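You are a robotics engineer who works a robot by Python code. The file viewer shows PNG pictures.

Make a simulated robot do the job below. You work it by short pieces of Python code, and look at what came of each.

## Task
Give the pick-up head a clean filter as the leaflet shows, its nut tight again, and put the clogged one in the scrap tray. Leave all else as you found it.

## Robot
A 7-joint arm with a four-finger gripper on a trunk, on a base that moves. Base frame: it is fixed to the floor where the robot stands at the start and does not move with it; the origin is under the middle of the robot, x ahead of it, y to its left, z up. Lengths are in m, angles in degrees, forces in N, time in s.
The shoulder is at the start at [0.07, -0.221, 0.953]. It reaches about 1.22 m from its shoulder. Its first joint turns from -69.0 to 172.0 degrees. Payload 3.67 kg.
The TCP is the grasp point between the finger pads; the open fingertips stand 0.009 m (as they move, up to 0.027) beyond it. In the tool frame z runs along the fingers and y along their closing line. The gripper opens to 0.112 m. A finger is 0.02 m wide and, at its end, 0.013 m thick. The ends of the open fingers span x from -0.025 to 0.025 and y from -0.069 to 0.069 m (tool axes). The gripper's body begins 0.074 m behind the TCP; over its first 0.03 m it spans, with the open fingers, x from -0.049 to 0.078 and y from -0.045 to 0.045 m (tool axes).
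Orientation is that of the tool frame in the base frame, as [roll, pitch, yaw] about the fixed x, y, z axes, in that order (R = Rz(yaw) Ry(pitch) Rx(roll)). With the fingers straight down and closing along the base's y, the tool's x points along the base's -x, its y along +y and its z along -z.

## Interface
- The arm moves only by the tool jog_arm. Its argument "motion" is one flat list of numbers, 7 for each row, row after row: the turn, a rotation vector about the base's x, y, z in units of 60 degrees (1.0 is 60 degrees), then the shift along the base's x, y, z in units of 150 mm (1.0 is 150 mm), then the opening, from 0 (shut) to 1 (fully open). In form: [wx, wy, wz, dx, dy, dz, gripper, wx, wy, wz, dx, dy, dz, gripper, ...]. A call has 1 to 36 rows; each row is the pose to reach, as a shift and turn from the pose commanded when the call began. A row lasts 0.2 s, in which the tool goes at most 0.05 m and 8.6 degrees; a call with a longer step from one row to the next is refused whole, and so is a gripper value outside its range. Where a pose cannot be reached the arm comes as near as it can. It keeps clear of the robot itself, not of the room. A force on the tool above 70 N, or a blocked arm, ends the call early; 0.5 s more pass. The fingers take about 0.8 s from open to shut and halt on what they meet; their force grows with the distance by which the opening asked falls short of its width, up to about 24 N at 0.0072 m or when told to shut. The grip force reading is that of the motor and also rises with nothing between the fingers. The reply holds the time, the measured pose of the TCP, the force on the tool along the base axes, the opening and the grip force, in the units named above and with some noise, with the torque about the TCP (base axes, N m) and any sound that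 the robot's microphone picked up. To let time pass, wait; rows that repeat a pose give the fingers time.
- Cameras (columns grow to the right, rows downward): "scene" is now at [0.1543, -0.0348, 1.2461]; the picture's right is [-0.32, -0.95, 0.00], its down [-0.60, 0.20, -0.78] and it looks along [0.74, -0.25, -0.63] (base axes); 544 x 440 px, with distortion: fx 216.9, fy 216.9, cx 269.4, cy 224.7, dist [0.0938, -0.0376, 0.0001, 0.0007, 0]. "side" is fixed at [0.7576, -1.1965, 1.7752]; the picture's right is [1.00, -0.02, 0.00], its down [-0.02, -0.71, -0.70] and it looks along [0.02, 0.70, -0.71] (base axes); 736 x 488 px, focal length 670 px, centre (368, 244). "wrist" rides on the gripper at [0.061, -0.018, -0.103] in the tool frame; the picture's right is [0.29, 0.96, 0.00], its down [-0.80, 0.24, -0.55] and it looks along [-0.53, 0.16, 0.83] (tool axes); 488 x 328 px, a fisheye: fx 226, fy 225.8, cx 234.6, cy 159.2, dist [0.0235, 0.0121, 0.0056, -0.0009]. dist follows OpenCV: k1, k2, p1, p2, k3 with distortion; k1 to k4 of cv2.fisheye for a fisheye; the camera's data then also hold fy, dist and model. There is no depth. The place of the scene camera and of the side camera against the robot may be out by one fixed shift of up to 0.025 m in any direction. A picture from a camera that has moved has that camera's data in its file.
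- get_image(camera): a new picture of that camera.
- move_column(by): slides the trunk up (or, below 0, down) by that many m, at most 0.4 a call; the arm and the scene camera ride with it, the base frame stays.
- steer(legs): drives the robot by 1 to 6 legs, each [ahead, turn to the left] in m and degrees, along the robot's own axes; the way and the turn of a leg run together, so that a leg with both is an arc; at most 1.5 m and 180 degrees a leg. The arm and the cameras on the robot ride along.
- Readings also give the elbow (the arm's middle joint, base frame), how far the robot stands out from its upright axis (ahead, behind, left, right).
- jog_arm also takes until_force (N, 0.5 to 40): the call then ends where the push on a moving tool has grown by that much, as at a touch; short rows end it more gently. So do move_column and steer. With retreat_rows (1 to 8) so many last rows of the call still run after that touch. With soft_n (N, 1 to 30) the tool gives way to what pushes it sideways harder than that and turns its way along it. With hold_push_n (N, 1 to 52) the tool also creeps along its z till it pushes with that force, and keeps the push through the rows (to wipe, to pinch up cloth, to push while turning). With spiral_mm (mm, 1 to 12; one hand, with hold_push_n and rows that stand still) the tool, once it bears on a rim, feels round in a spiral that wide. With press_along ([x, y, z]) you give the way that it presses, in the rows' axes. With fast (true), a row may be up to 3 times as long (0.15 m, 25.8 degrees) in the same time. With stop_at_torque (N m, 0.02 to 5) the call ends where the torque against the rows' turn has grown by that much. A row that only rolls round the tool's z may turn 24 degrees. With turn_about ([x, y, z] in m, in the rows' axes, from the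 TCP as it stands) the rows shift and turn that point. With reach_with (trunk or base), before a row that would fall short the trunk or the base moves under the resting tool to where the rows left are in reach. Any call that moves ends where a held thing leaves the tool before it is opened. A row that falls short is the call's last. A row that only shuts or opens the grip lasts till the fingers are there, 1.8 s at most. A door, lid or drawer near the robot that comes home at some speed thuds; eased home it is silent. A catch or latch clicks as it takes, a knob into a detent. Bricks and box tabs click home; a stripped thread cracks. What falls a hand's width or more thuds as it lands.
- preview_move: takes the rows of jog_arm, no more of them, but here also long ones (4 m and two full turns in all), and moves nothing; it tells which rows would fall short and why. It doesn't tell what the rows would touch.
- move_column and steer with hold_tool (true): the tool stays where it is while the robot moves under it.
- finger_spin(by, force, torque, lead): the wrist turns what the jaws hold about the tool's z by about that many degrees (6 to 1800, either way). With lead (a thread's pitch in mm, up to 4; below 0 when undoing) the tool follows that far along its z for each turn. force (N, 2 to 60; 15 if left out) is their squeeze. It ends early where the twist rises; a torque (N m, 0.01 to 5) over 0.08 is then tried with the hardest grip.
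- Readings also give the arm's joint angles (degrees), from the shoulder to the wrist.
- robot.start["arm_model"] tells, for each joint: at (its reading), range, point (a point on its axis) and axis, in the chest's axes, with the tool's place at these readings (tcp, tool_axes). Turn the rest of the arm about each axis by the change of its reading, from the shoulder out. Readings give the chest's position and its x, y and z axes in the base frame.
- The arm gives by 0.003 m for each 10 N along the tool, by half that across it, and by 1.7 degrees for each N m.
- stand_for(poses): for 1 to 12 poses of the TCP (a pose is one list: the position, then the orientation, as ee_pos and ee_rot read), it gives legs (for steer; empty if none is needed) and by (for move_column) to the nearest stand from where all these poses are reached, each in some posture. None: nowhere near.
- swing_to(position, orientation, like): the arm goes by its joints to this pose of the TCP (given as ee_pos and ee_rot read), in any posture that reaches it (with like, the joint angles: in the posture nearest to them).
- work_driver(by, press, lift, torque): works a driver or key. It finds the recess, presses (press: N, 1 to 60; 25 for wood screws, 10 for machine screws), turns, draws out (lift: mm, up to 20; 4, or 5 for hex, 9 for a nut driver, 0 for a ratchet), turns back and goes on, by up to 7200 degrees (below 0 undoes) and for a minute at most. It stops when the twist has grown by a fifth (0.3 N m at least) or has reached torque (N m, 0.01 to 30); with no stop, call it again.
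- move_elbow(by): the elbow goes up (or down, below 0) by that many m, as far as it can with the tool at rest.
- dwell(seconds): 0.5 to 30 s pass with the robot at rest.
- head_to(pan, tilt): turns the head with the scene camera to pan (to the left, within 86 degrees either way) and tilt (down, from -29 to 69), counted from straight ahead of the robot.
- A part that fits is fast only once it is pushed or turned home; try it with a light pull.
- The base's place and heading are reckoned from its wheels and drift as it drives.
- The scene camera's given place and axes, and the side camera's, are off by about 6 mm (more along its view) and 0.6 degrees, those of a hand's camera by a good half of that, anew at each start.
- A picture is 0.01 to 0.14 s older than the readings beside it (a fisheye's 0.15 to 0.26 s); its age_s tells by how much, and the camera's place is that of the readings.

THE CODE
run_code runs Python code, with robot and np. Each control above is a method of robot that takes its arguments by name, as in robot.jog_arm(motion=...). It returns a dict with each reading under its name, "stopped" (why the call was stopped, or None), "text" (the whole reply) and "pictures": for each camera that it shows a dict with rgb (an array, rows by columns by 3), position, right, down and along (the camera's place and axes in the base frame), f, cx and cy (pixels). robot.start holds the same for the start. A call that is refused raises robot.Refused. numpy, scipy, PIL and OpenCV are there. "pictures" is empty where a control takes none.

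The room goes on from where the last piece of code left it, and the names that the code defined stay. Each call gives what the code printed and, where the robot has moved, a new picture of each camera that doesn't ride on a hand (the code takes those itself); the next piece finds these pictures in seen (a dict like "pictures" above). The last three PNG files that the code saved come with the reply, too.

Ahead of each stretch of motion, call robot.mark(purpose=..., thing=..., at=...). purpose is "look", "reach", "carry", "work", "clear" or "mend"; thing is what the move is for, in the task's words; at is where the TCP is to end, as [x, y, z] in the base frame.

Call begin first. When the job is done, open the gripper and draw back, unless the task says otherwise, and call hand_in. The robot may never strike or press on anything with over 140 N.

Request:
begin()

```text
The code runs in /workdir/runs/start0.
time_s: 0.0
ee_pos: [0.4529, 0.2873, 0.9487]
ee_rot: [-179.9, 0.0, -180.0]
ft_force: [-0.1, -0.2, 0.1]
moment: [0.04, -0.01, 0.01]
opening: 0.1122
gripper_force: 0.0
joint angles: [118.5, 0.1, 90.9, 103.9, 117.9, 84.2, -77.4]
elbow: [0.5291, -0.1862, 1.2033]
trunk travel left (down, up): [-0.401, 0.439]
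robot x, y, heading: [-0.0014, -0.0043, 0.4]
stands out: [0.616, 0.28, 0.367, 0.3]
chest position: [0.0011, 0.0006, 0.9514]
chest axes: [[1.0, 0.0, -0.0002], [0.0, 1.0, 0.0001], [0.0002, -0.0001, 1.0]]
head pan, tilt: [-18.4, 38.9]
at 0 s; pictures: scene, side
```

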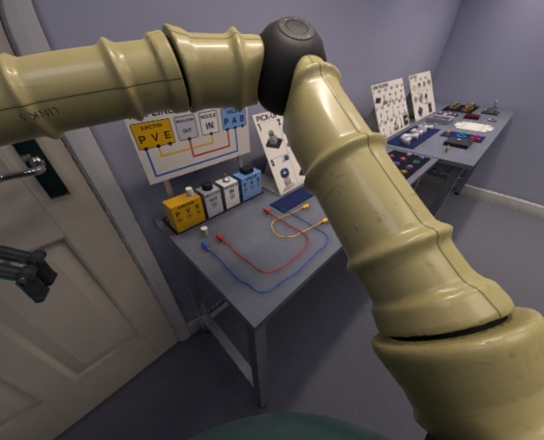

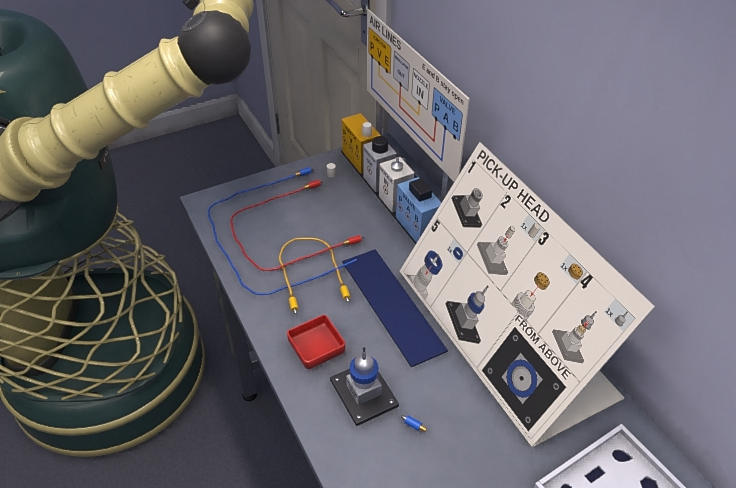

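```python
from PIL import Image
import cv2, json
print(robot.start.keys())
for k,v in robot.start.items():
    if k not in('pictures','text'): print(k,v)
for k,v in robot.start['pictures'].items():
    print(k,{a:b for a,b in v.items() if a!='rgb'})
def crop(p,box,s,name):
    im=Image.fromarray(p['rgb'] if isinstance(p,dict) else p).crop(box)
    im=im.resize((int(im.width*s),int(im.height*s)),Image.BICUBIC); im.save(name)
S=robot.start['pictures']['side']
crop(S,(390,130,670,460),4,'a.png')
crop(S,(270,290,470,450),5,'b.png')
r=robot.get_image(camera='wrist'); print(r['text'])
W=r['pictures']['wrist'];print({a:b for a,b in W.items() if a!='rgb'})
crop(W,(0,0,488,328),2,'c.png')
```

```text
dict_keys(['stopped', 'text', 'time_s', 'ee_pos', 'ee_rot', 'ft_force', 'moment', 'opening', 'gripper_force', 'joint angles', 'elbow', 'trunk travel left (down, up)', 'robot x, y, heading', 'stands out', 'chest position', 'chest axes', 'head pan, tilt', 'pictures', 'arm_model'])
stopped None
time_s 0.0
ee_pos [0.4529, 0.2873, 0.9487]
ee_rot [-179.9, 0.0, -180.0]
ft_force [-0.1, -0.2, 0.1]
moment [0.04, -0.01, 0.01]
opening 0.1122
gripper_force 0.0
joint angles [118.5, 0.1, 90.9, 103.9, 117.9, 84.2, -77.4]
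elbow [0.5291, -0.1862, 1.2033]
trunk travel left (down, up) [-0.401, 0.439]
robot x, y, heading [-0.0014, -0.0043, 0.4]
stands out [0.616, 0.28, 0.367, 0.3]
chest position [0.0011, 0.0006, 0.9514]
chest axes [[1.0, 0.0, -0.0002], [0.0, 1.0, 0.0001], [0.0002, -0.0001, 1.0]]
head pan, tilt [-18.4, 38.9]
arm_model {'at': [118.47, 0.07, 90.91, 103.88, 117.94, 84.24, -77.39], 'range': [[-66.0, 170.0], [-23.0, 147.0], [-147.0, 147.0], [2.0, 144.0], [-164.0, 164.0], [-115.0, 115.0], [-172.0, 172.0]], 'point': [[0.0698, -0.1361, 0.0001], [0.0698, -0.2214, 0.0001], [0.207, -0.2216, 0.0745], [0.5267, -0.1854, 0.2486], [0.5244, -0.0276, 0.2502], [0.4535, 0.2894, 0.2174], [0.4535, 0.2894, 0.1624]], 'axis': [[0.0, -1.0, 0.0001], [0.4768, -0.0001, -0.879], [0.879, -0.0011, 0.4768], [-0.4768, -0.0158, 0.8789], [-0.2172, 0.9709, -0.1004], [-0.9759, -0.2184, -0.0001], [0.0001, 0.0, -1.0]], 'slides': [False, False, False, False, False, False, False], 'tcp': [0.4536, 0.2893, -0.0041], 'tool_axes': [[-1.0, 0.0, -0.0001], [0.0, 1.0, 0.0], [0.0001, 0.0, -1.0]]}
scene {'position': array([ 0.1543, -0.0348,  1.2461]), 'right': array([-0.3161, -0.9487,  0.    ]), 'down': array([-0.5965,  0.1988, -0.7776]), 'along': array([ 0.7377, -0.2458, -0.6288]), 'f': 216.9, 'cx': 269.4, 'cy': 224.7, 'fy': 216.9, 'dist': array([ 0.0938, -0.0376,  0.0001,  0.0007,  0.    ]), 'model': 'radial', 'age_s': 0.108}
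wrist {'position': array([0.3931, 0.2702, 1.0497]), 'right': array([-2.882e-01,  9.576e-01,  4.000e-04]), 'down': array([0.7965, 0.2396, 0.5551]), 'along': array([ 0.5314,  0.1603, -0.8318]), 'f': 226.0, 'cx': 234.6, 'cy': 159.2, 'fy': 225.8, 'dist': array([ 0.0235,  0.0121,  0.0056, -0.0009]), 'model': 'fisheye', 'age_s': 0.224}
side {'position': array([ 0.7576, -1.1965,  1.7752]), 'right': array([ 0.9998, -0.0222,  0.    ]), 'down': array([-0.0158, -0.7093, -0.7048]), 'along': array([ 0.0157,  0.7046, -0.7094]), 'f': 670.4, 'cx': 368.0, 'cy': 244.0, 'age_s': 0.087}
taken
{'position': array([0.3931, 0.2702, 1.0497]), 'right': array([-2.882e-01,  9.576e-01,  4.000e-04]), 'down': array([0.7965, 0.2396, 0.5551]), 'along': array([ 0.5314,  0.1603, -0.8318]), 'f': 226.0, 'cx': 234.6, 'cy': 159.2, 'fy': 225.8, 'dist': array([ 0.0235,  0.0121,  0.0056, -0.0009]), 'model': 'fisheye', 'age_s': 0.224}
at 0 s; pictures: a.png, b.png, c.png
```

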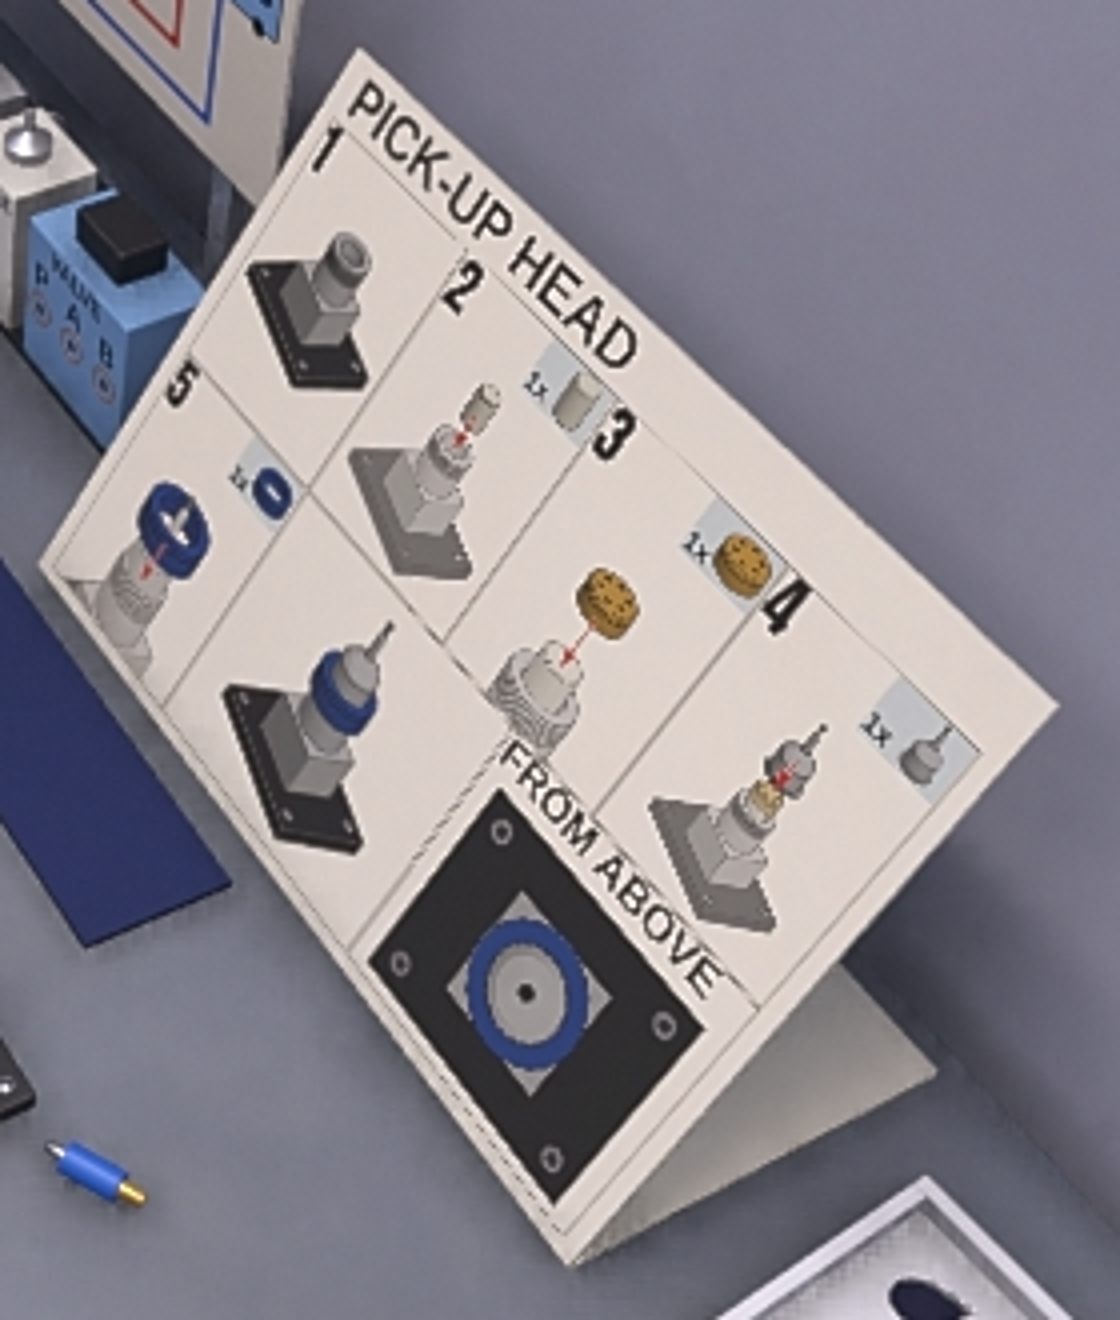

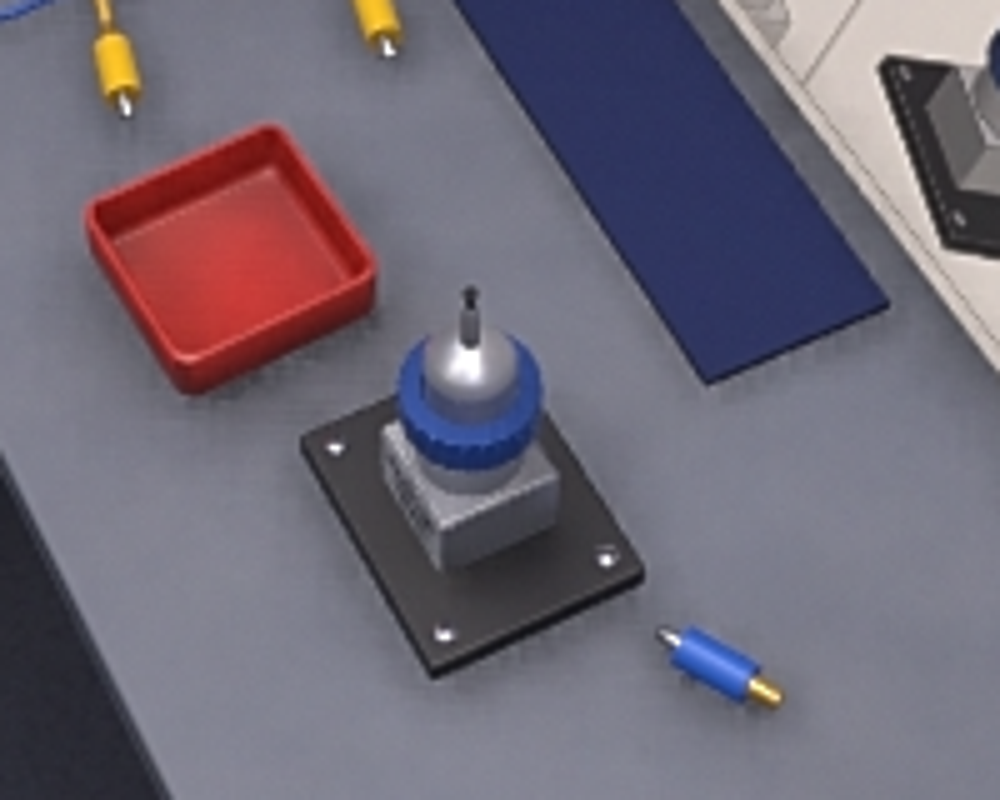

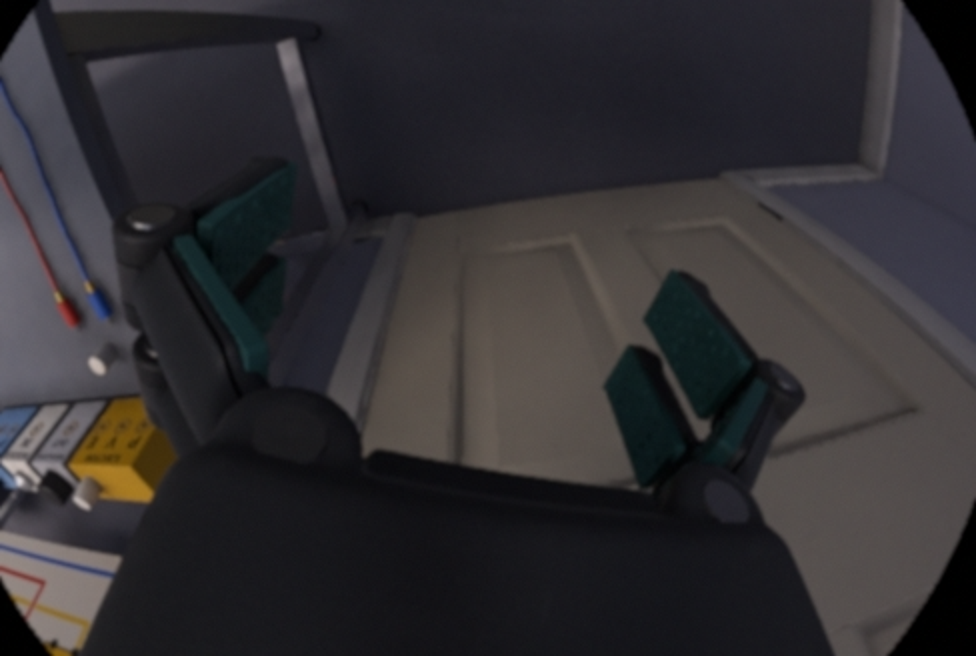

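```python
def grab(cam,n=6):
    ps=[robot.get_image(camera=cam)['pictures'][cam] for i in range(n)]
    p=dict(ps[-1]); p['rgb']=np.mean([q['rgb'].astype(float) for q in ps],0).round().astype(np.uint8)
    for k in('position','right','down','along'): p[k]=np.mean([q[k] for q in ps],0)
    return p
S0=grab('side',10); C0=grab('scene',10); W0=grab('wrist',8)
crop(S0,(280,90,460,250),6,'a.png')
crop(C0,(120,90,360,330),5,'b.png')
crop(C0,(360,60,530,200),6,'c.png')
```

```text
at 0 s; pictures: a.png, b.png, c.png
```

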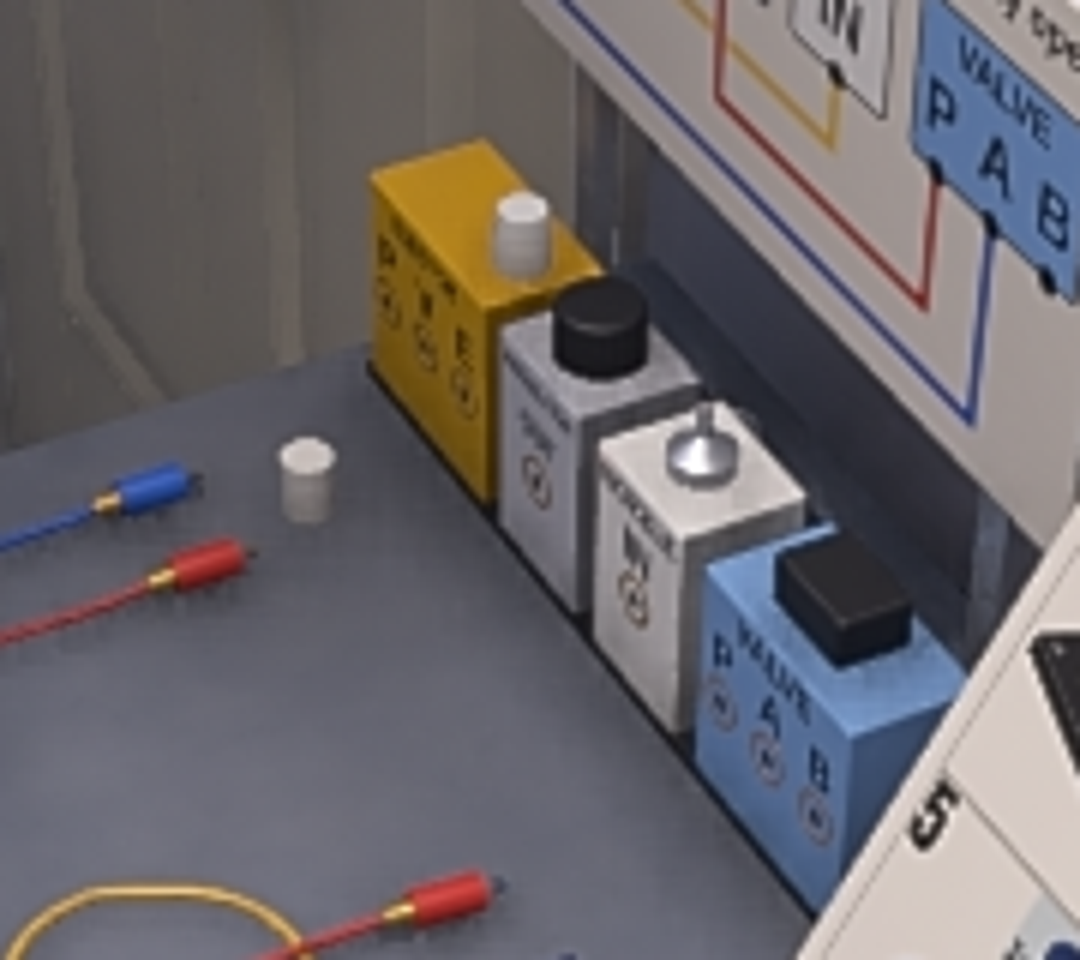

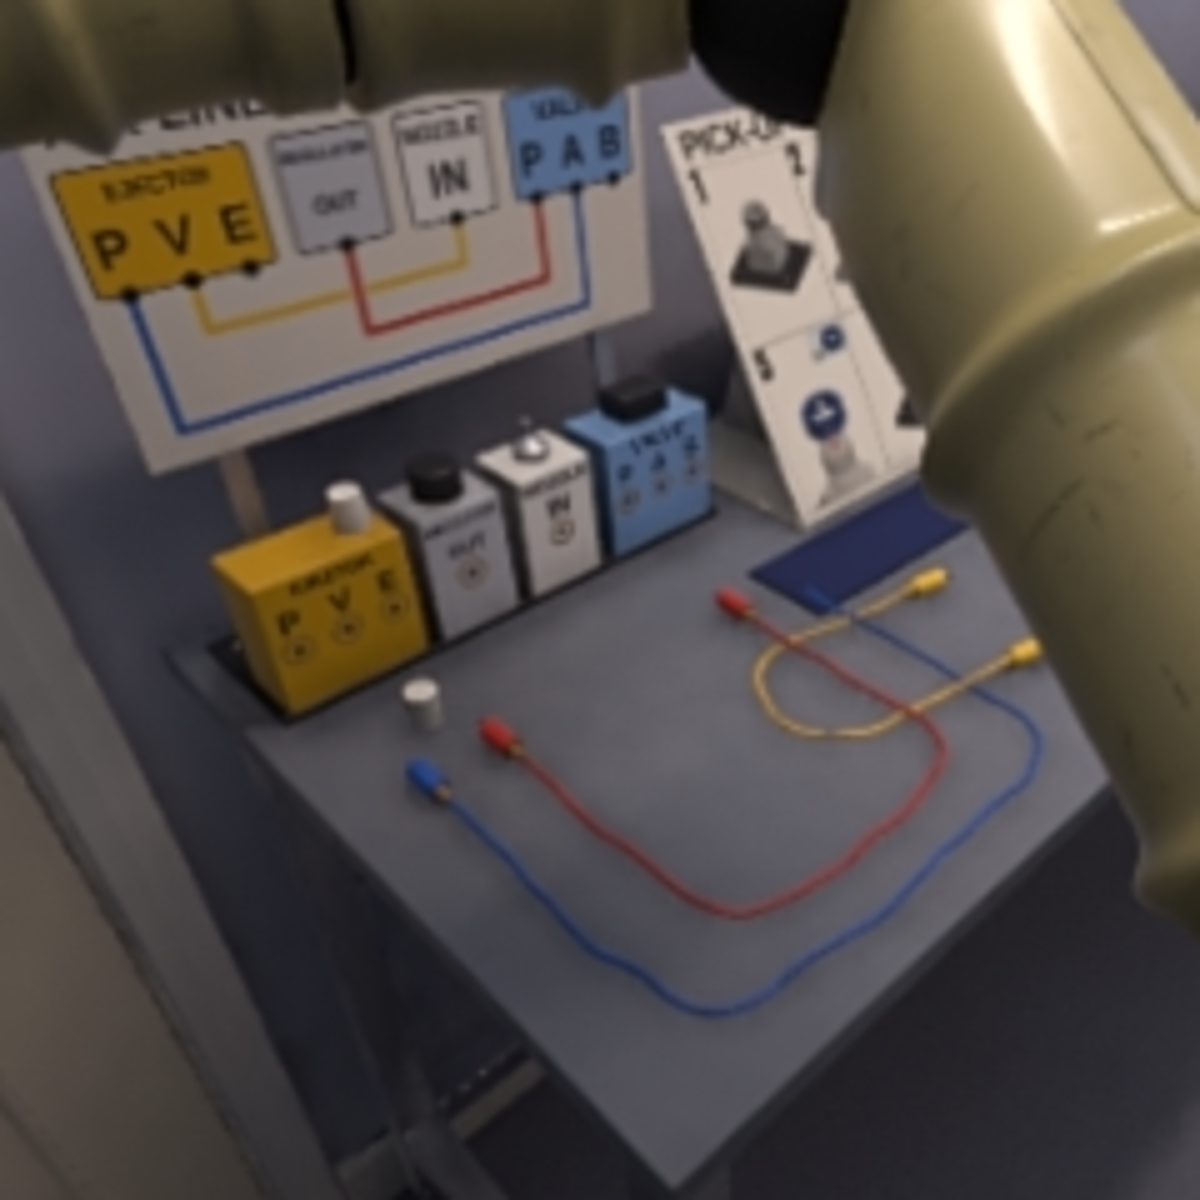

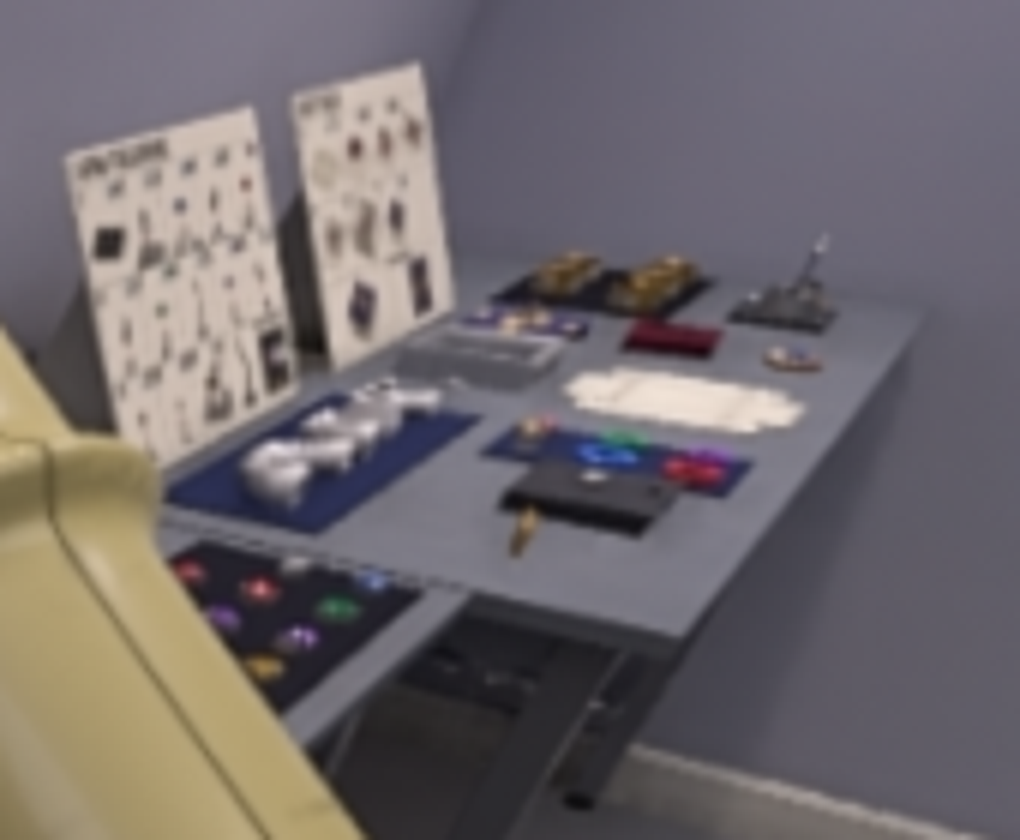

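```python
from scipy.spatial.transform import Rotation as Rot
np.set_printoptions(precision=4,suppress=True,linewidth=150)
def KM(p): return np.array([[p['f'],0,p['cx']],[0,p.get('fy',p['f']),p['cy']],[0,0,1.]])
def RM(p): return np.array([p['right'],p['down'],p['along']]).T
def ray(p,u,v):
    pt=np.array([[[u,v]]],float);K=KM(p)
    if p.get('model')=='fisheye': x=cv2.fisheye.undistortPoints(pt,K,np.array(p['dist'],float))[0,0]
    elif 'dist' in p: x=cv2.undistortPoints(pt,K,np.array(p['dist'],float))[0,0]
    else: x=[(u-p['cx'])/p['f'],(v-p['cy'])/p['f']]
    d=RM(p)@np.array([x[0],x[1],1]); return np.array(p['position']),d/np.linalg.norm(d)
def proj(p,X):
    X=np.atleast_2d(np.array(X,float)); c=(X-p['position'])@RM(p);K=KM(p)
    if p.get('model')=='fisheye': return cv2.fisheye.projectPoints(c[None],np.zeros(3),np.zeros(3),K,np.array(p['dist'],float))[0][0]
    return cv2.projectPoints(c,np.zeros(3),np.zeros(3),K,np.array(p.get('dist',np.zeros(5)),float))[0][:,0]
def onz(p,u,v,z):
    o,d=ray(p,u,v); return o+d*(z-o[2])/d[2]
def tri(*obs):
    A=np.zeros((3,3));b=np.zeros(3);rs=[ray(*o) for o in obs]
    for o,d in rs:
        M=np.eye(3)-np.outer(d,d);A+=M;b+=M@o
    X=np.linalg.solve(A,b)
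    return X,[round(float(np.linalg.norm(np.cross(X-o,d))),4) for o,d in rs]
def uc(x,y,x0,y0,s): return (x0+x/s-0.5,y0+y/s-0.5)
prs={'filter top':((307,455),(421,690)),'blueplug':((155,487),(426,776)),'redplug':((208,563),(497,733)),'redplug2':((450,897),(733,602)),'ej corner':((370,372),(288,718)),'ej top':((372,177),(245,593))}
for k,(a,b) in prs.items(): print(k,tri((S0,*uc(*a,280,90,6)),(C0,*uc(*b,120,90,5))))
print('tablecorner',tri((S0,181,197),(C0,*uc(675,1188,120,90,5))))
print('yel',tri((S0,*uc(117,65,270,290,5)),(C0,*uc(1025,652,120,90,5))))
crop(S0,(320,335,410,435),11,'a.png')
# rectify leaflet
src=np.float32([uc(358,47,390,130,4),uc(1058,705,390,130,4),uc(570,1265,390,130,4),uc(38,565,390,130,4)])
H=cv2.getPerspectiveTransform(src,np.float32([[0,0],[1500,0],[1500,1100],[0,1100]]))
Image.fromarray(cv2.warpPerspective(S0['rgb'],H,(1500,1100),flags=cv2.INTER_CUBIC)).save('b.png')
```

```text
filter top (array([ 0.6989, -0.0059,  0.827 ]), [0.0023, 0.0023])
blueplug (array([ 0.6408, -0.0007,  0.8094]), [0.0015, 0.0015])
redplug (array([ 0.663 , -0.0447,  0.8098]), [0.0004, 0.0004])
redplug2 (array([ 0.7514, -0.2211,  0.8077]), [0.0005, 0.0005])
ej corner (array([0.722 , 0.0728, 0.8065]), [0.0014, 0.0014])
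ej top (array([0.7252, 0.0727, 0.8971]), [0.0022, 0.0022])
tablecorner (array([ 0.3711, -0.075 ,  0.8019]), [0.0, 0.0])
yel (array([ 0.6352, -0.3861,  0.8073]), [0.0004, 0.0004])
at 0 s; pictures: a.png, b.png
```

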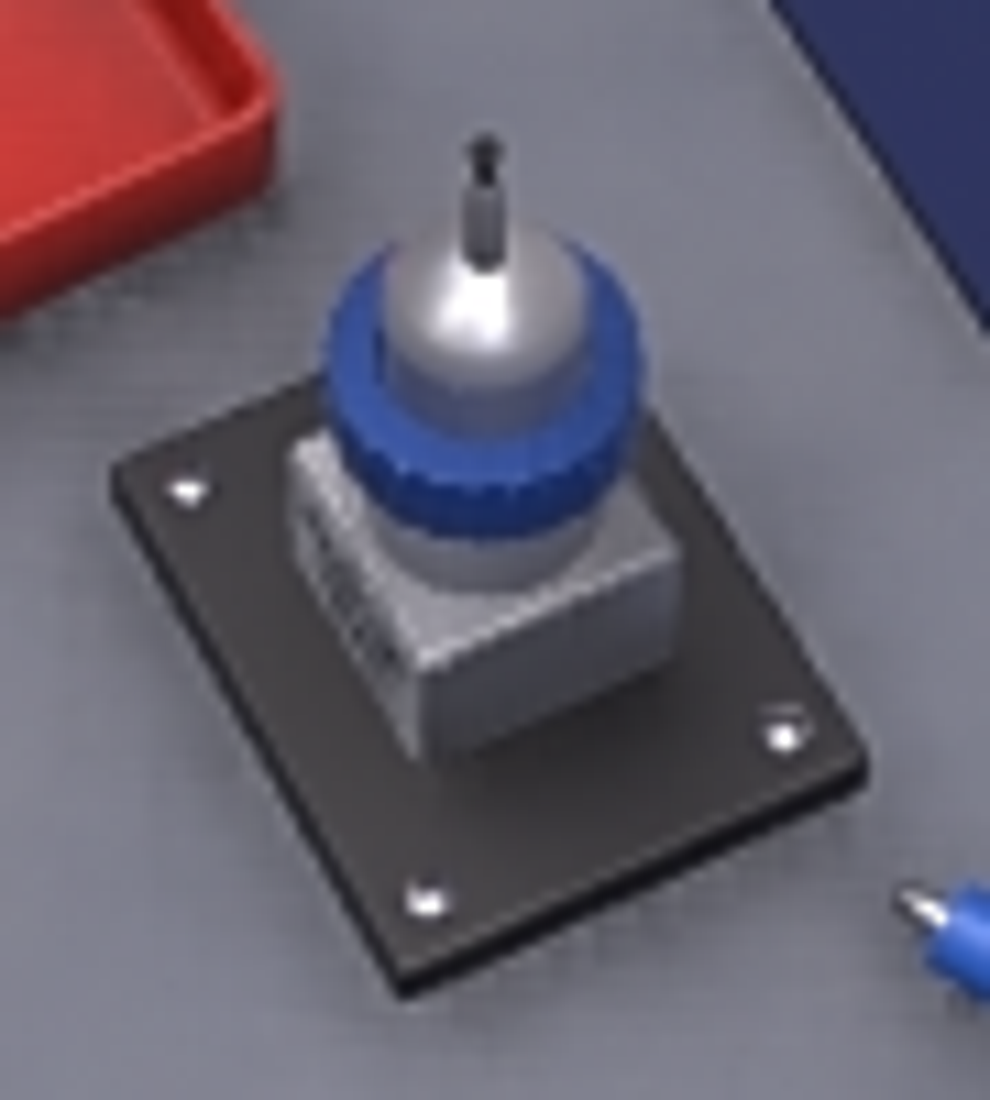

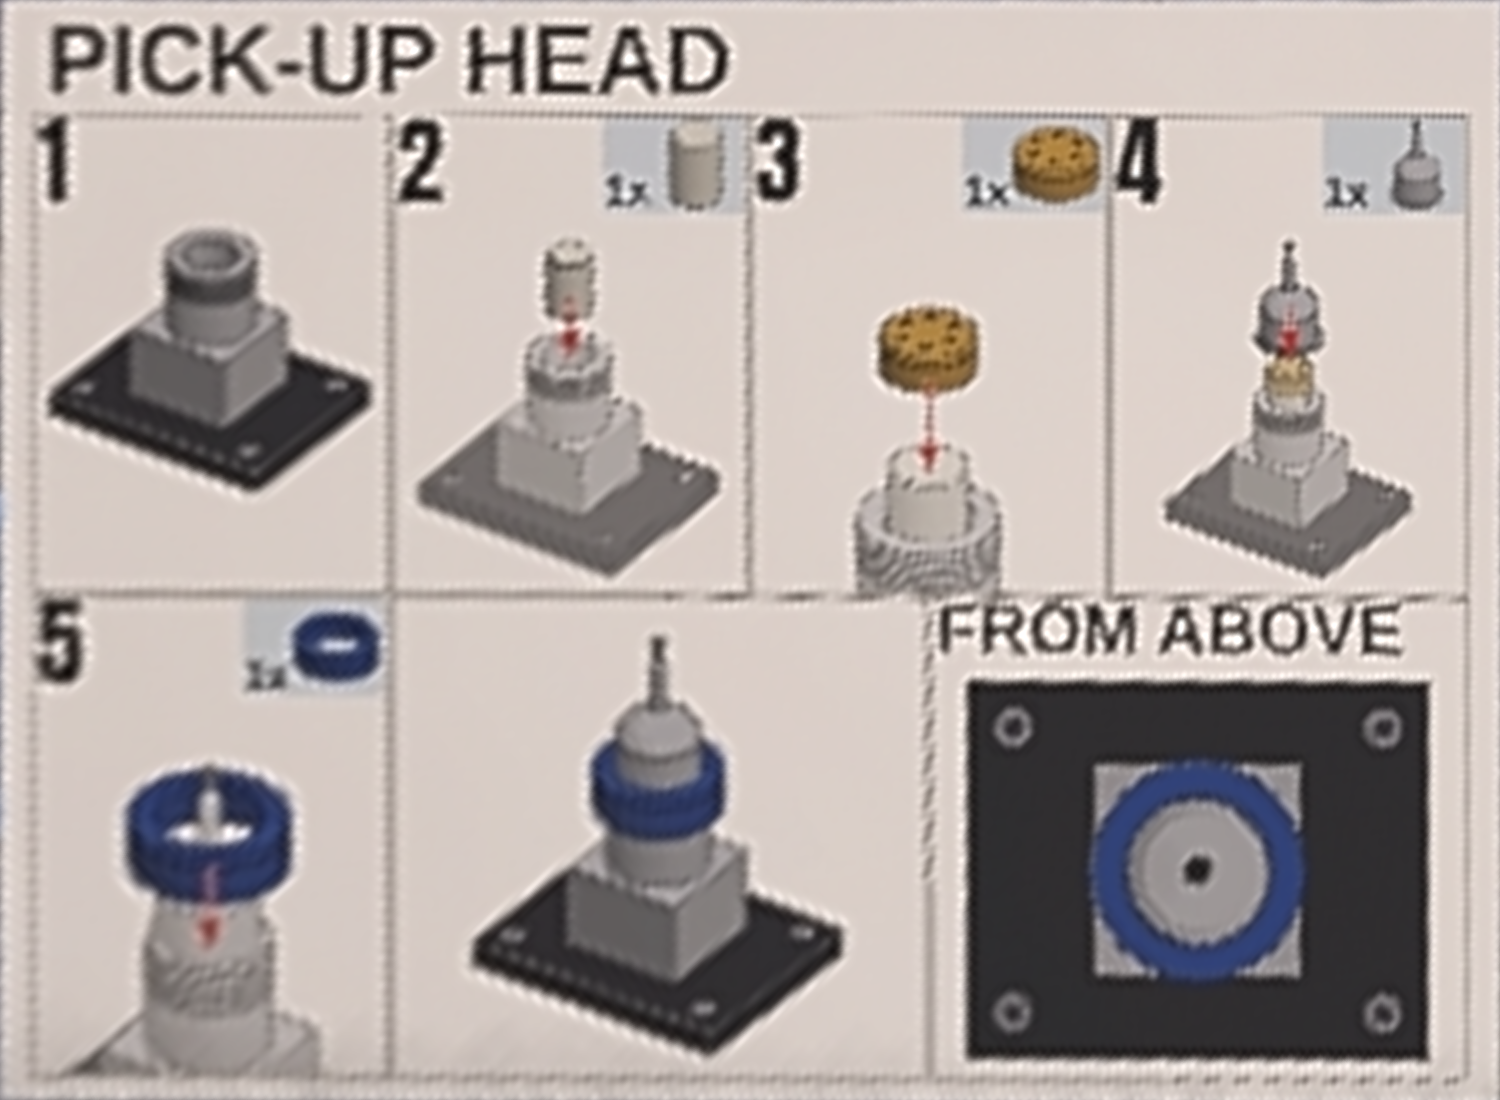

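```python
zt=0.802
u=lambda x,y:uc(x,y,320,335,11)
pl=[onz(S0,*u(*q),zt+0.005) for q in[(110,468),(402,980),(870,757)]]
print(pl,np.linalg.norm(pl[0]-pl[1]),np.linalg.norm(pl[2]-pl[1]),(pl[0]+pl[2])/2, np.degrees(np.arctan2(*(pl[2]-pl[1])[1::-1])))
Hc=(pl[0]+pl[2])/2
def onaxis(p,uu,vv,c):
    o,d=ray(p,uu,vv);t=np.dot(c[:2]-o[:2],d[:2])/np.dot(d[:2],d[:2]);return o+d*t
for n,q in dict(tip=(485,145),stembase=(485,255),noz=(485,308),nozL=(385,308),nozR=(587,308),nut=(485,362),nutL=(322,362),nutR=(647,362),nutbot=(485,415),blocktop=(486,495)).items(): print(n,onaxis(S0,*u(*q),Hc))
u2=lambda x,y:uc(x,y,270,290,5)
print('tray',[onz(S0,*u2(*q),zt+0.025) for q in[(82,208),(275,120),(380,268),(185,365)]])
print('mat',[onz(S0,*q,zt) for q in[(343,261),(375,250),(447,350),(411,366)]])
print('leaf',[onz(S0,*q,zt) for q in[(400,271),(532,446)]], tri((S0,*uc(358,47,390,130,4)),(C0,*uc(660,125,120,90,5))))
print('edge',[onz(S0,*q,zt) for q in[(181,197),(322,487)]])
print('plug',onz(S0,414,423,zt))
print('filter',[onz(S0,*uc(*q,280,90,6),0.827) for q in[(279,455),(336,455)]],onz(S0,*uc(307,505,280,90,6),zt))
print(robot.stand_for(poses=[[Hc[0],Hc[1],0.87,180,0,y] for y in(180,150,120,210)]+[[0.7,0,0.82,180,0,200]])['text'])
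```

```text
[array([ 0.7065, -0.5523,  0.807 ]), array([ 0.7507, -0.6414,  0.807 ]), array([ 0.8212, -0.6058,  0.807 ])] 0.09952134162108825 0.0789136954252098 [ 0.7638 -0.579   0.807 ] 26.831385885996674
tip [ 0.7645 -0.579   0.9259]
stembase [ 0.7644 -0.579   0.8995]
noz [ 0.7643 -0.579   0.8864]
nozL [ 0.7499 -0.5792  0.8871]
nozR [ 0.7791 -0.5795  0.8866]
nut [ 0.7643 -0.579   0.8728]
nutL [ 0.7406 -0.5797  0.8745]
nutR [ 0.7879 -0.5802  0.8737]
nutbot [ 0.7642 -0.579   0.8592]
blocktop [ 0.7643 -0.579   0.8382]
tray [array([ 0.6288, -0.4683,  0.827 ]), array([ 0.696, -0.43 ,  0.827]), array([ 0.7341, -0.4966,  0.827 ]), array([ 0.668 , -0.5356,  0.827 ])]
mat [array([ 0.7282, -0.2766,  0.802 ]), array([ 0.793 , -0.2474,  0.802 ]), array([ 0.9129, -0.4972,  0.802 ]), array([ 0.847 , -0.5295,  0.802 ])]
leaf [array([ 0.8404, -0.3062,  0.802 ]), array([ 1.0274, -0.684 ,  0.802 ])] (array([ 0.974 , -0.2402,  1.0615]), [0.0029, 0.0029])
edge [array([ 0.3712, -0.0751,  0.802 ]), array([ 0.6985, -0.7436,  0.802 ])]
plug [ 0.8444 -0.6395  0.802 ]
filter [array([ 0.6894, -0.0024,  0.827 ]), array([ 0.7108, -0.0029,  0.827 ])] [ 0.6989 -0.0016  0.802 ]
legs: []
by: 0.0
at 0 s; pictures: scene, side
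```

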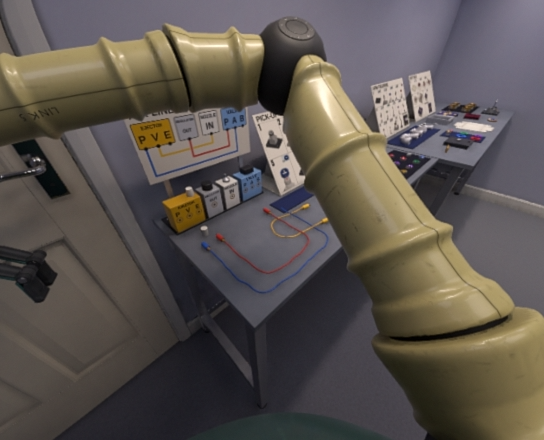

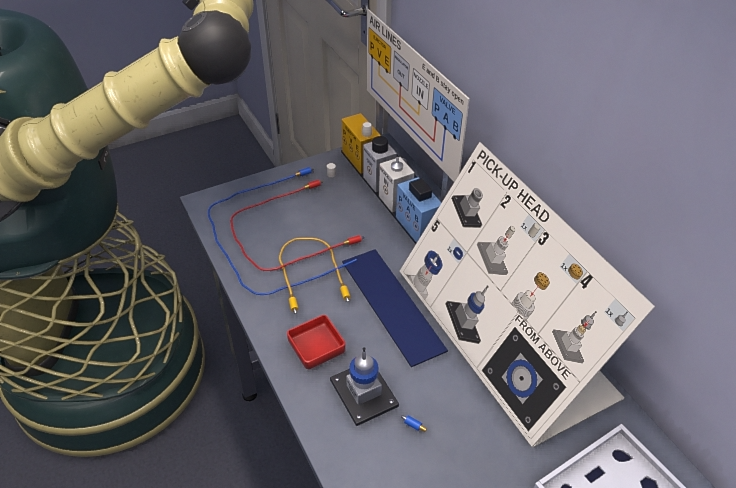

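```python
from scipy.interpolate import PchipInterpolator
def Rof(rpy): return Rot.from_euler('xyz',rpy,degrees=True)
def Rdown(yaw): return Rof([180,0,yaw])
last=robot.start
cmd=dict(p=np.array(last['ee_pos']),R=Rof(last['ee_rot']),g=1.0)
def show(r):
    print({k:r[k] for k in('stopped','time_s','ee_pos','ee_rot','ft_force','moment','opening','gripper_force','joint angles') if k in r})
    ex={k:v for k,v in r.items() if k not in robot.start}
    if ex: print(ex)
def chaikin(P,rad):
    out=[P[0]]
    for i in range(1,len(P)-1):
        a,b,c=P[i-1],P[i],P[i+1]
        r1=min(rad,0.5*np.linalg.norm(a-b));r2=min(rad,0.5*np.linalg.norm(c-b))
        s=b+(a-b)/np.linalg.norm(a-b)*r1;e=b+(c-b)/np.linalg.norm(c-b)*r2
        for t in np.linspace(0,1,9): out.append((1-t)**2*s+2*t*(1-t)*b+t*t*e)
    out.append(P[-1]);return np.array(out)
def plan(wps,yaw=None,g=None,step=0.04,rad=0.03,gspan=(0,1),rspan=(0,1),hold=0,R=None):
    P=chaikin([cmd['p']]+[np.array(w,float) for w in wps],rad)
    s=np.r_[0,np.cumsum(np.linalg.norm(np.diff(P,axis=0),axis=1)+1e-9)]
    R1=R if R is not None else (cmd['R'] if yaw is None else Rdown(yaw))
    rv=(R1*cmd['R'].inv()).as_rotvec(degrees=True)
    g1=cmd['g'] if g is None else g
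    n=int(max(2,np.ceil(1.3*s[-1]/step),np.ceil(1.3*np.linalg.norm(rv)/8.3/(rspan[1]-rspan[0]))))
    t=np.linspace(0,1,2001);v=np.minimum(1,np.minimum(t,1-t)/0.22);U=np.cumsum(v);U/=U[-1]
    rows=[]
    for f in np.interp(np.arange(1,n+1)/n,t,U):
        p=np.array([np.interp(f*s[-1],s,P[:,i]) for i in range(3)])
        fr=np.clip((f-rspan[0])/(rspan[1]-rspan[0]),0,1);fg=np.clip((f-gspan[0])/(gspan[1]-gspan[0]),0,1)
        rows.append([*(rv*fr/60),*((p-cmd['p'])/0.15),cmd['g']+(g1-cmd['g'])*fg])
    rows+= [rows[-1]]*hold
    return rows,dict(p=P[-1],R=R1,g=g1)
def flat(rows): return [float(x) for r in rows for x in r]
def go(wps,opts={},**kw):
    global last
    rows,c=plan(wps,**kw)
    last=robot.jog_arm(motion=flat(rows),**opts); cmd.update(c)
    if last['stopped']:
        cmd['p']=np.array(last['ee_pos'])
    show(last);return last
G=lambda w:w/0.1122
rows,c=plan([[0.58,-0.1,1.02],[0.764,-0.565,1.01]],yaw=95,g=G(0.075),step=0.048)
print(len(rows));print(robot.preview_move(motion=flat(rows))['text'])
```

```text
25
every row is in reach
at 0 s; pictures: scene, side
```

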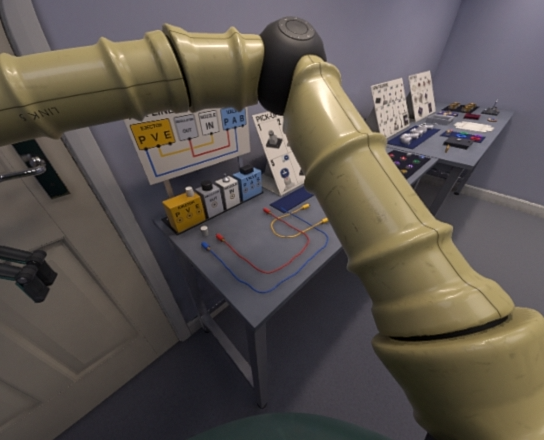

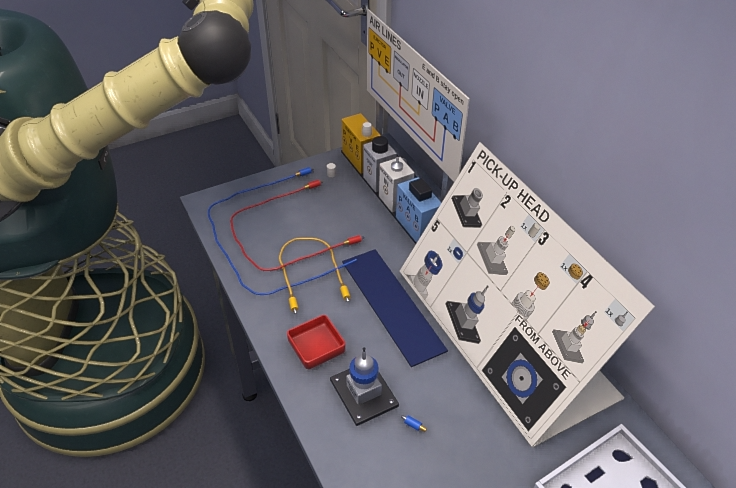

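```python
robot.mark(purpose='reach',thing="the pick-up head's nut",at=[0.764,-0.579,0.875])
go([[0.58,-0.1,1.01],[0.735,-0.495,1.005]],yaw=95,g=G(0.075),step=0.048)
def snap(n=8):
    p=grab('wrist',n);p['ee']=np.array(last['ee_pos']);p['rot']=last['ee_rot'];p['open']=last['opening'];return p
W1=snap();S1=grab('side');C1=grab('scene')
crop(W1,(0,0,488,328),3,'a.png')
print(last['text'])
```

```text
{'stopped': None, 'time_s': 5.7, 'ee_pos': [0.7361, -0.4939, 1.0036], 'ee_rot': [-179.9, -0.2, 94.8], 'ft_force': [0.0, 0.1, 0.0], 'moment': [0.0, 0.0, -0.01], 'opening': 0.0764, 'gripper_force': 0.0, 'joint angles': [125.1, 61.8, 72.0, 88.2, 105.8, 103.9, -69.1]}
{"joints allow a turn about the tool's z of": [240.0, -100.0]}
time_s: 5.7
ee_pos: [0.7361, -0.4939, 1.0036]
ee_rot: [-179.9, -0.2, 94.8]
ft_force: [0.0, 0.1, 0.0]
moment: [0.0, 0.0, -0.01]
opening: 0.0764
gripper_force: 0.0
joint angles: [125.1, 61.8, 72.0, 88.2, 105.8, 103.9, -69.1]
elbow: [0.3014, -0.6655, 1.1035]
joints allow a turn about the tool's z of: [240.0, -100.0]
trunk travel left (down, up): [-0.401, 0.439]
robot x, y, heading: [-0.0014, -0.0043, 0.4]
stands out: [0.797, 0.28, 0.3, 0.749]
chest position: [0.0005, -0.0001, 0.9525]
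chest axes: [[1.0, 0.0, -0.0003], [0.0, 1.0, 0.0008], [0.0003, -0.0008, 1.0]]
head pan, tilt: [-18.4, 38.9]
at 6 s; pictures: scene, side, a.png
```

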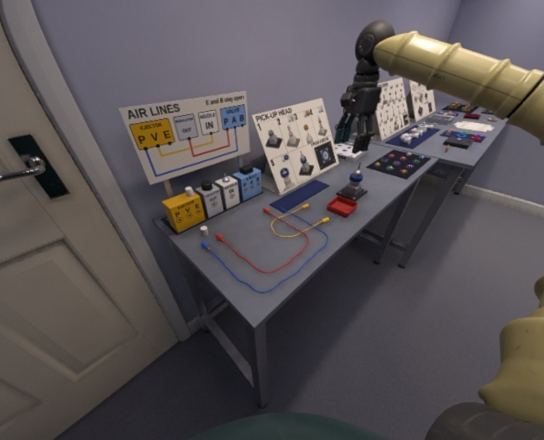

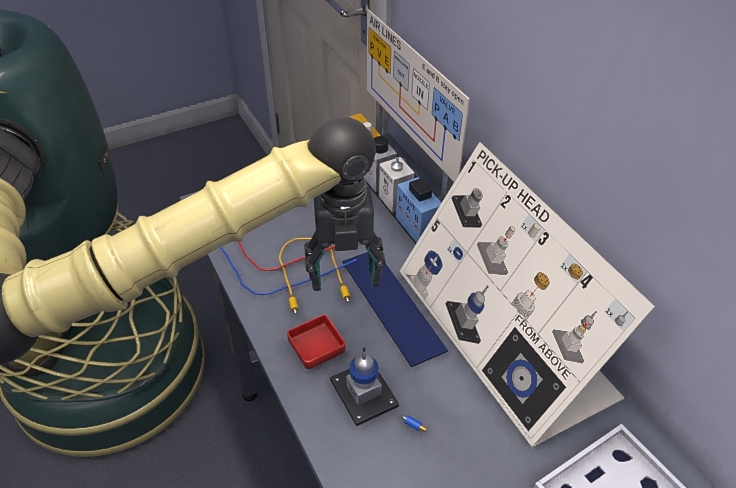

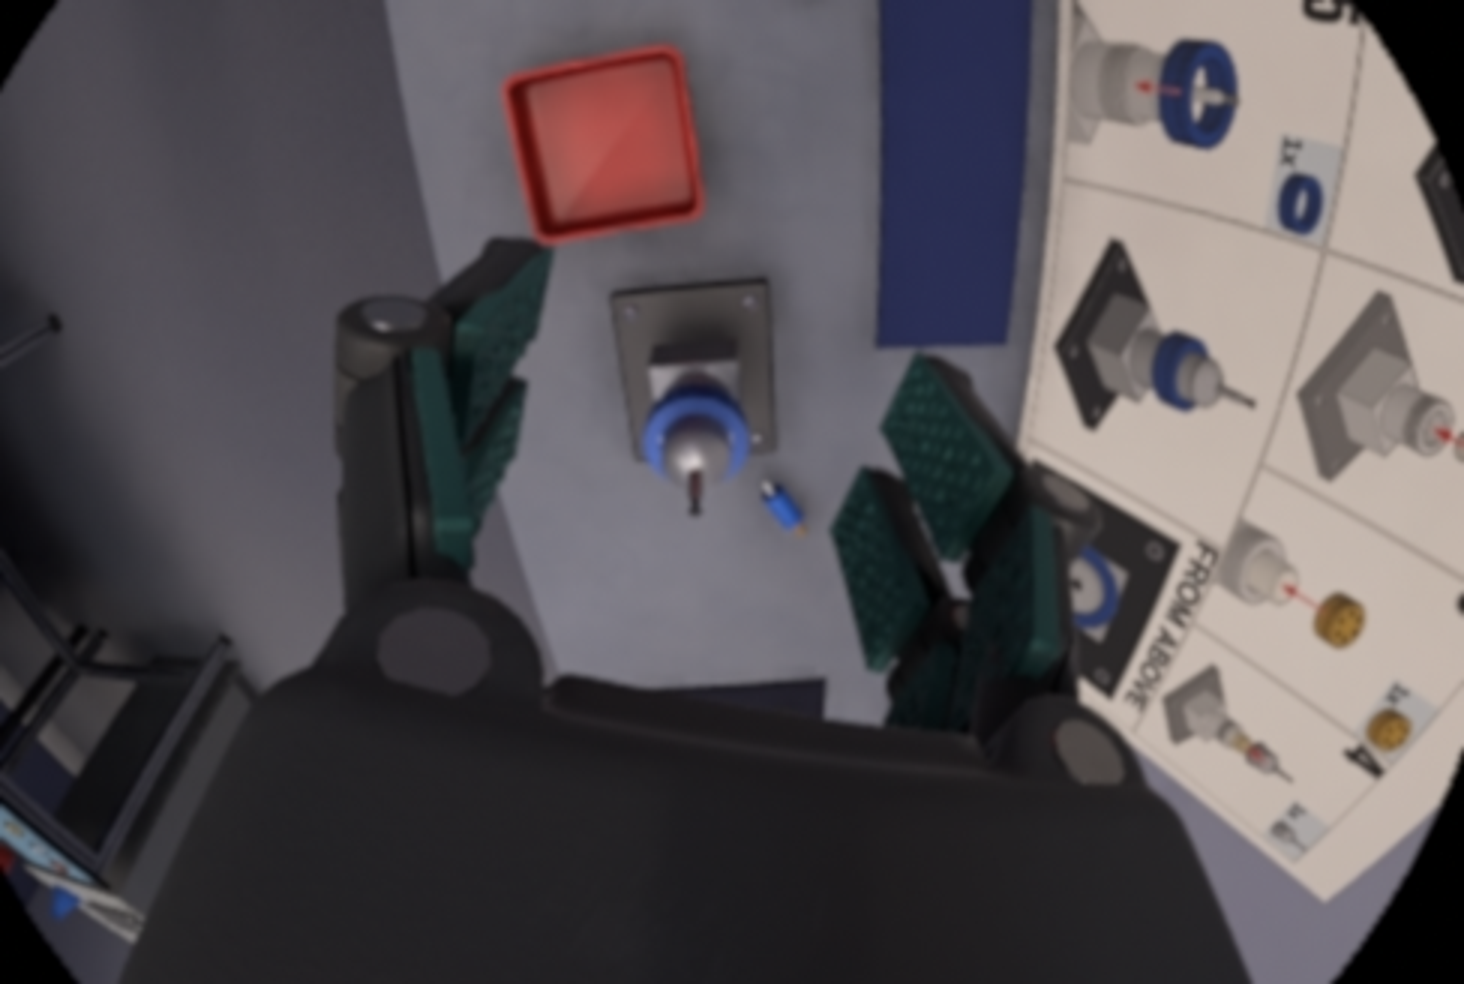

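```python
w=lambda x,y:uc(x,y,0,0,3)
for n,a,b in [('tip',(695,510),u(485,145)),('c1',(611,294),u(110,468)),('c3',(776,452),u(870,757)),('s1',(631,312),u(187,490)),('s3',(756,438),u(785,733)),('mat1',(876,348),u2(707,383)),('mat2',(1007,344),u2(890,303))]:
    print(n,tri((W1,*w(*a)),(S0,*b)),onz(W1,*w(*a),0.805))
crop(W1,(260,105,360,235),9,'a.png')
crop(W1,(120,65,220,195),9,'b.png')
crop(W0,(290,125,390,255),9,'c.png')
def toolcam(p):
    R=Rof(p['rot']).as_matrix();q=dict(p)
    q['position']=R.T@(p['position']-p['ee'])
    for k in('right','down','along'): q[k]=R.T@p[k]
    return q
W0.update(ee=np.array(robot.start['ee_pos']),rot=robot.start['ee_rot'],open=0.1122)
for p in(W0,W1):
    q=toolcam(p);print([q[k] for k in('position','right','down','along')])
```

```text
tip (array([ 0.7634, -0.5681,  0.9105]), [0.0012, 0.0012]) [ 0.7887 -0.6406  0.805 ]
c1 (array([ 0.7069, -0.5439,  0.7944]), [0.0011, 0.0011]) [ 0.7081 -0.5401  0.805 ]
c3 (array([ 0.8206, -0.597 ,  0.7917]), [0.0016, 0.0016]) [ 0.8144 -0.5903  0.805 ]
s1 (array([ 0.719 , -0.5488,  0.7955]), [0.001, 0.001]) [ 0.7197 -0.5453  0.805 ]
s3 (array([ 0.8073, -0.5928,  0.7919]), [0.0022, 0.0022]) [ 0.8013 -0.5864  0.805 ]
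mat1 (array([ 0.8452, -0.522 ,  0.7885]), [0.0031, 0.0031]) [ 0.8353 -0.518   0.805 ]
mat2 (array([ 0.9126, -0.4897,  0.7873]), [0.004, 0.004]) [ 0.8975 -0.4878  0.805 ]
[array([ 0.0598, -0.0173, -0.101 ]), array([ 0.2882,  0.9576, -0.0021]), array([-0.7965,  0.2386, -0.5555]), array([-0.5314,  0.1618,  0.8315])]
[array([ 0.062 , -0.0181, -0.102 ]), array([ 0.2889,  0.9573, -0.0004]), array([-0.7957,  0.24  , -0.556 ]), array([-0.5322,  0.1609,  0.8312])]
at 6 s; pictures: a.png, b.png, c.png
```

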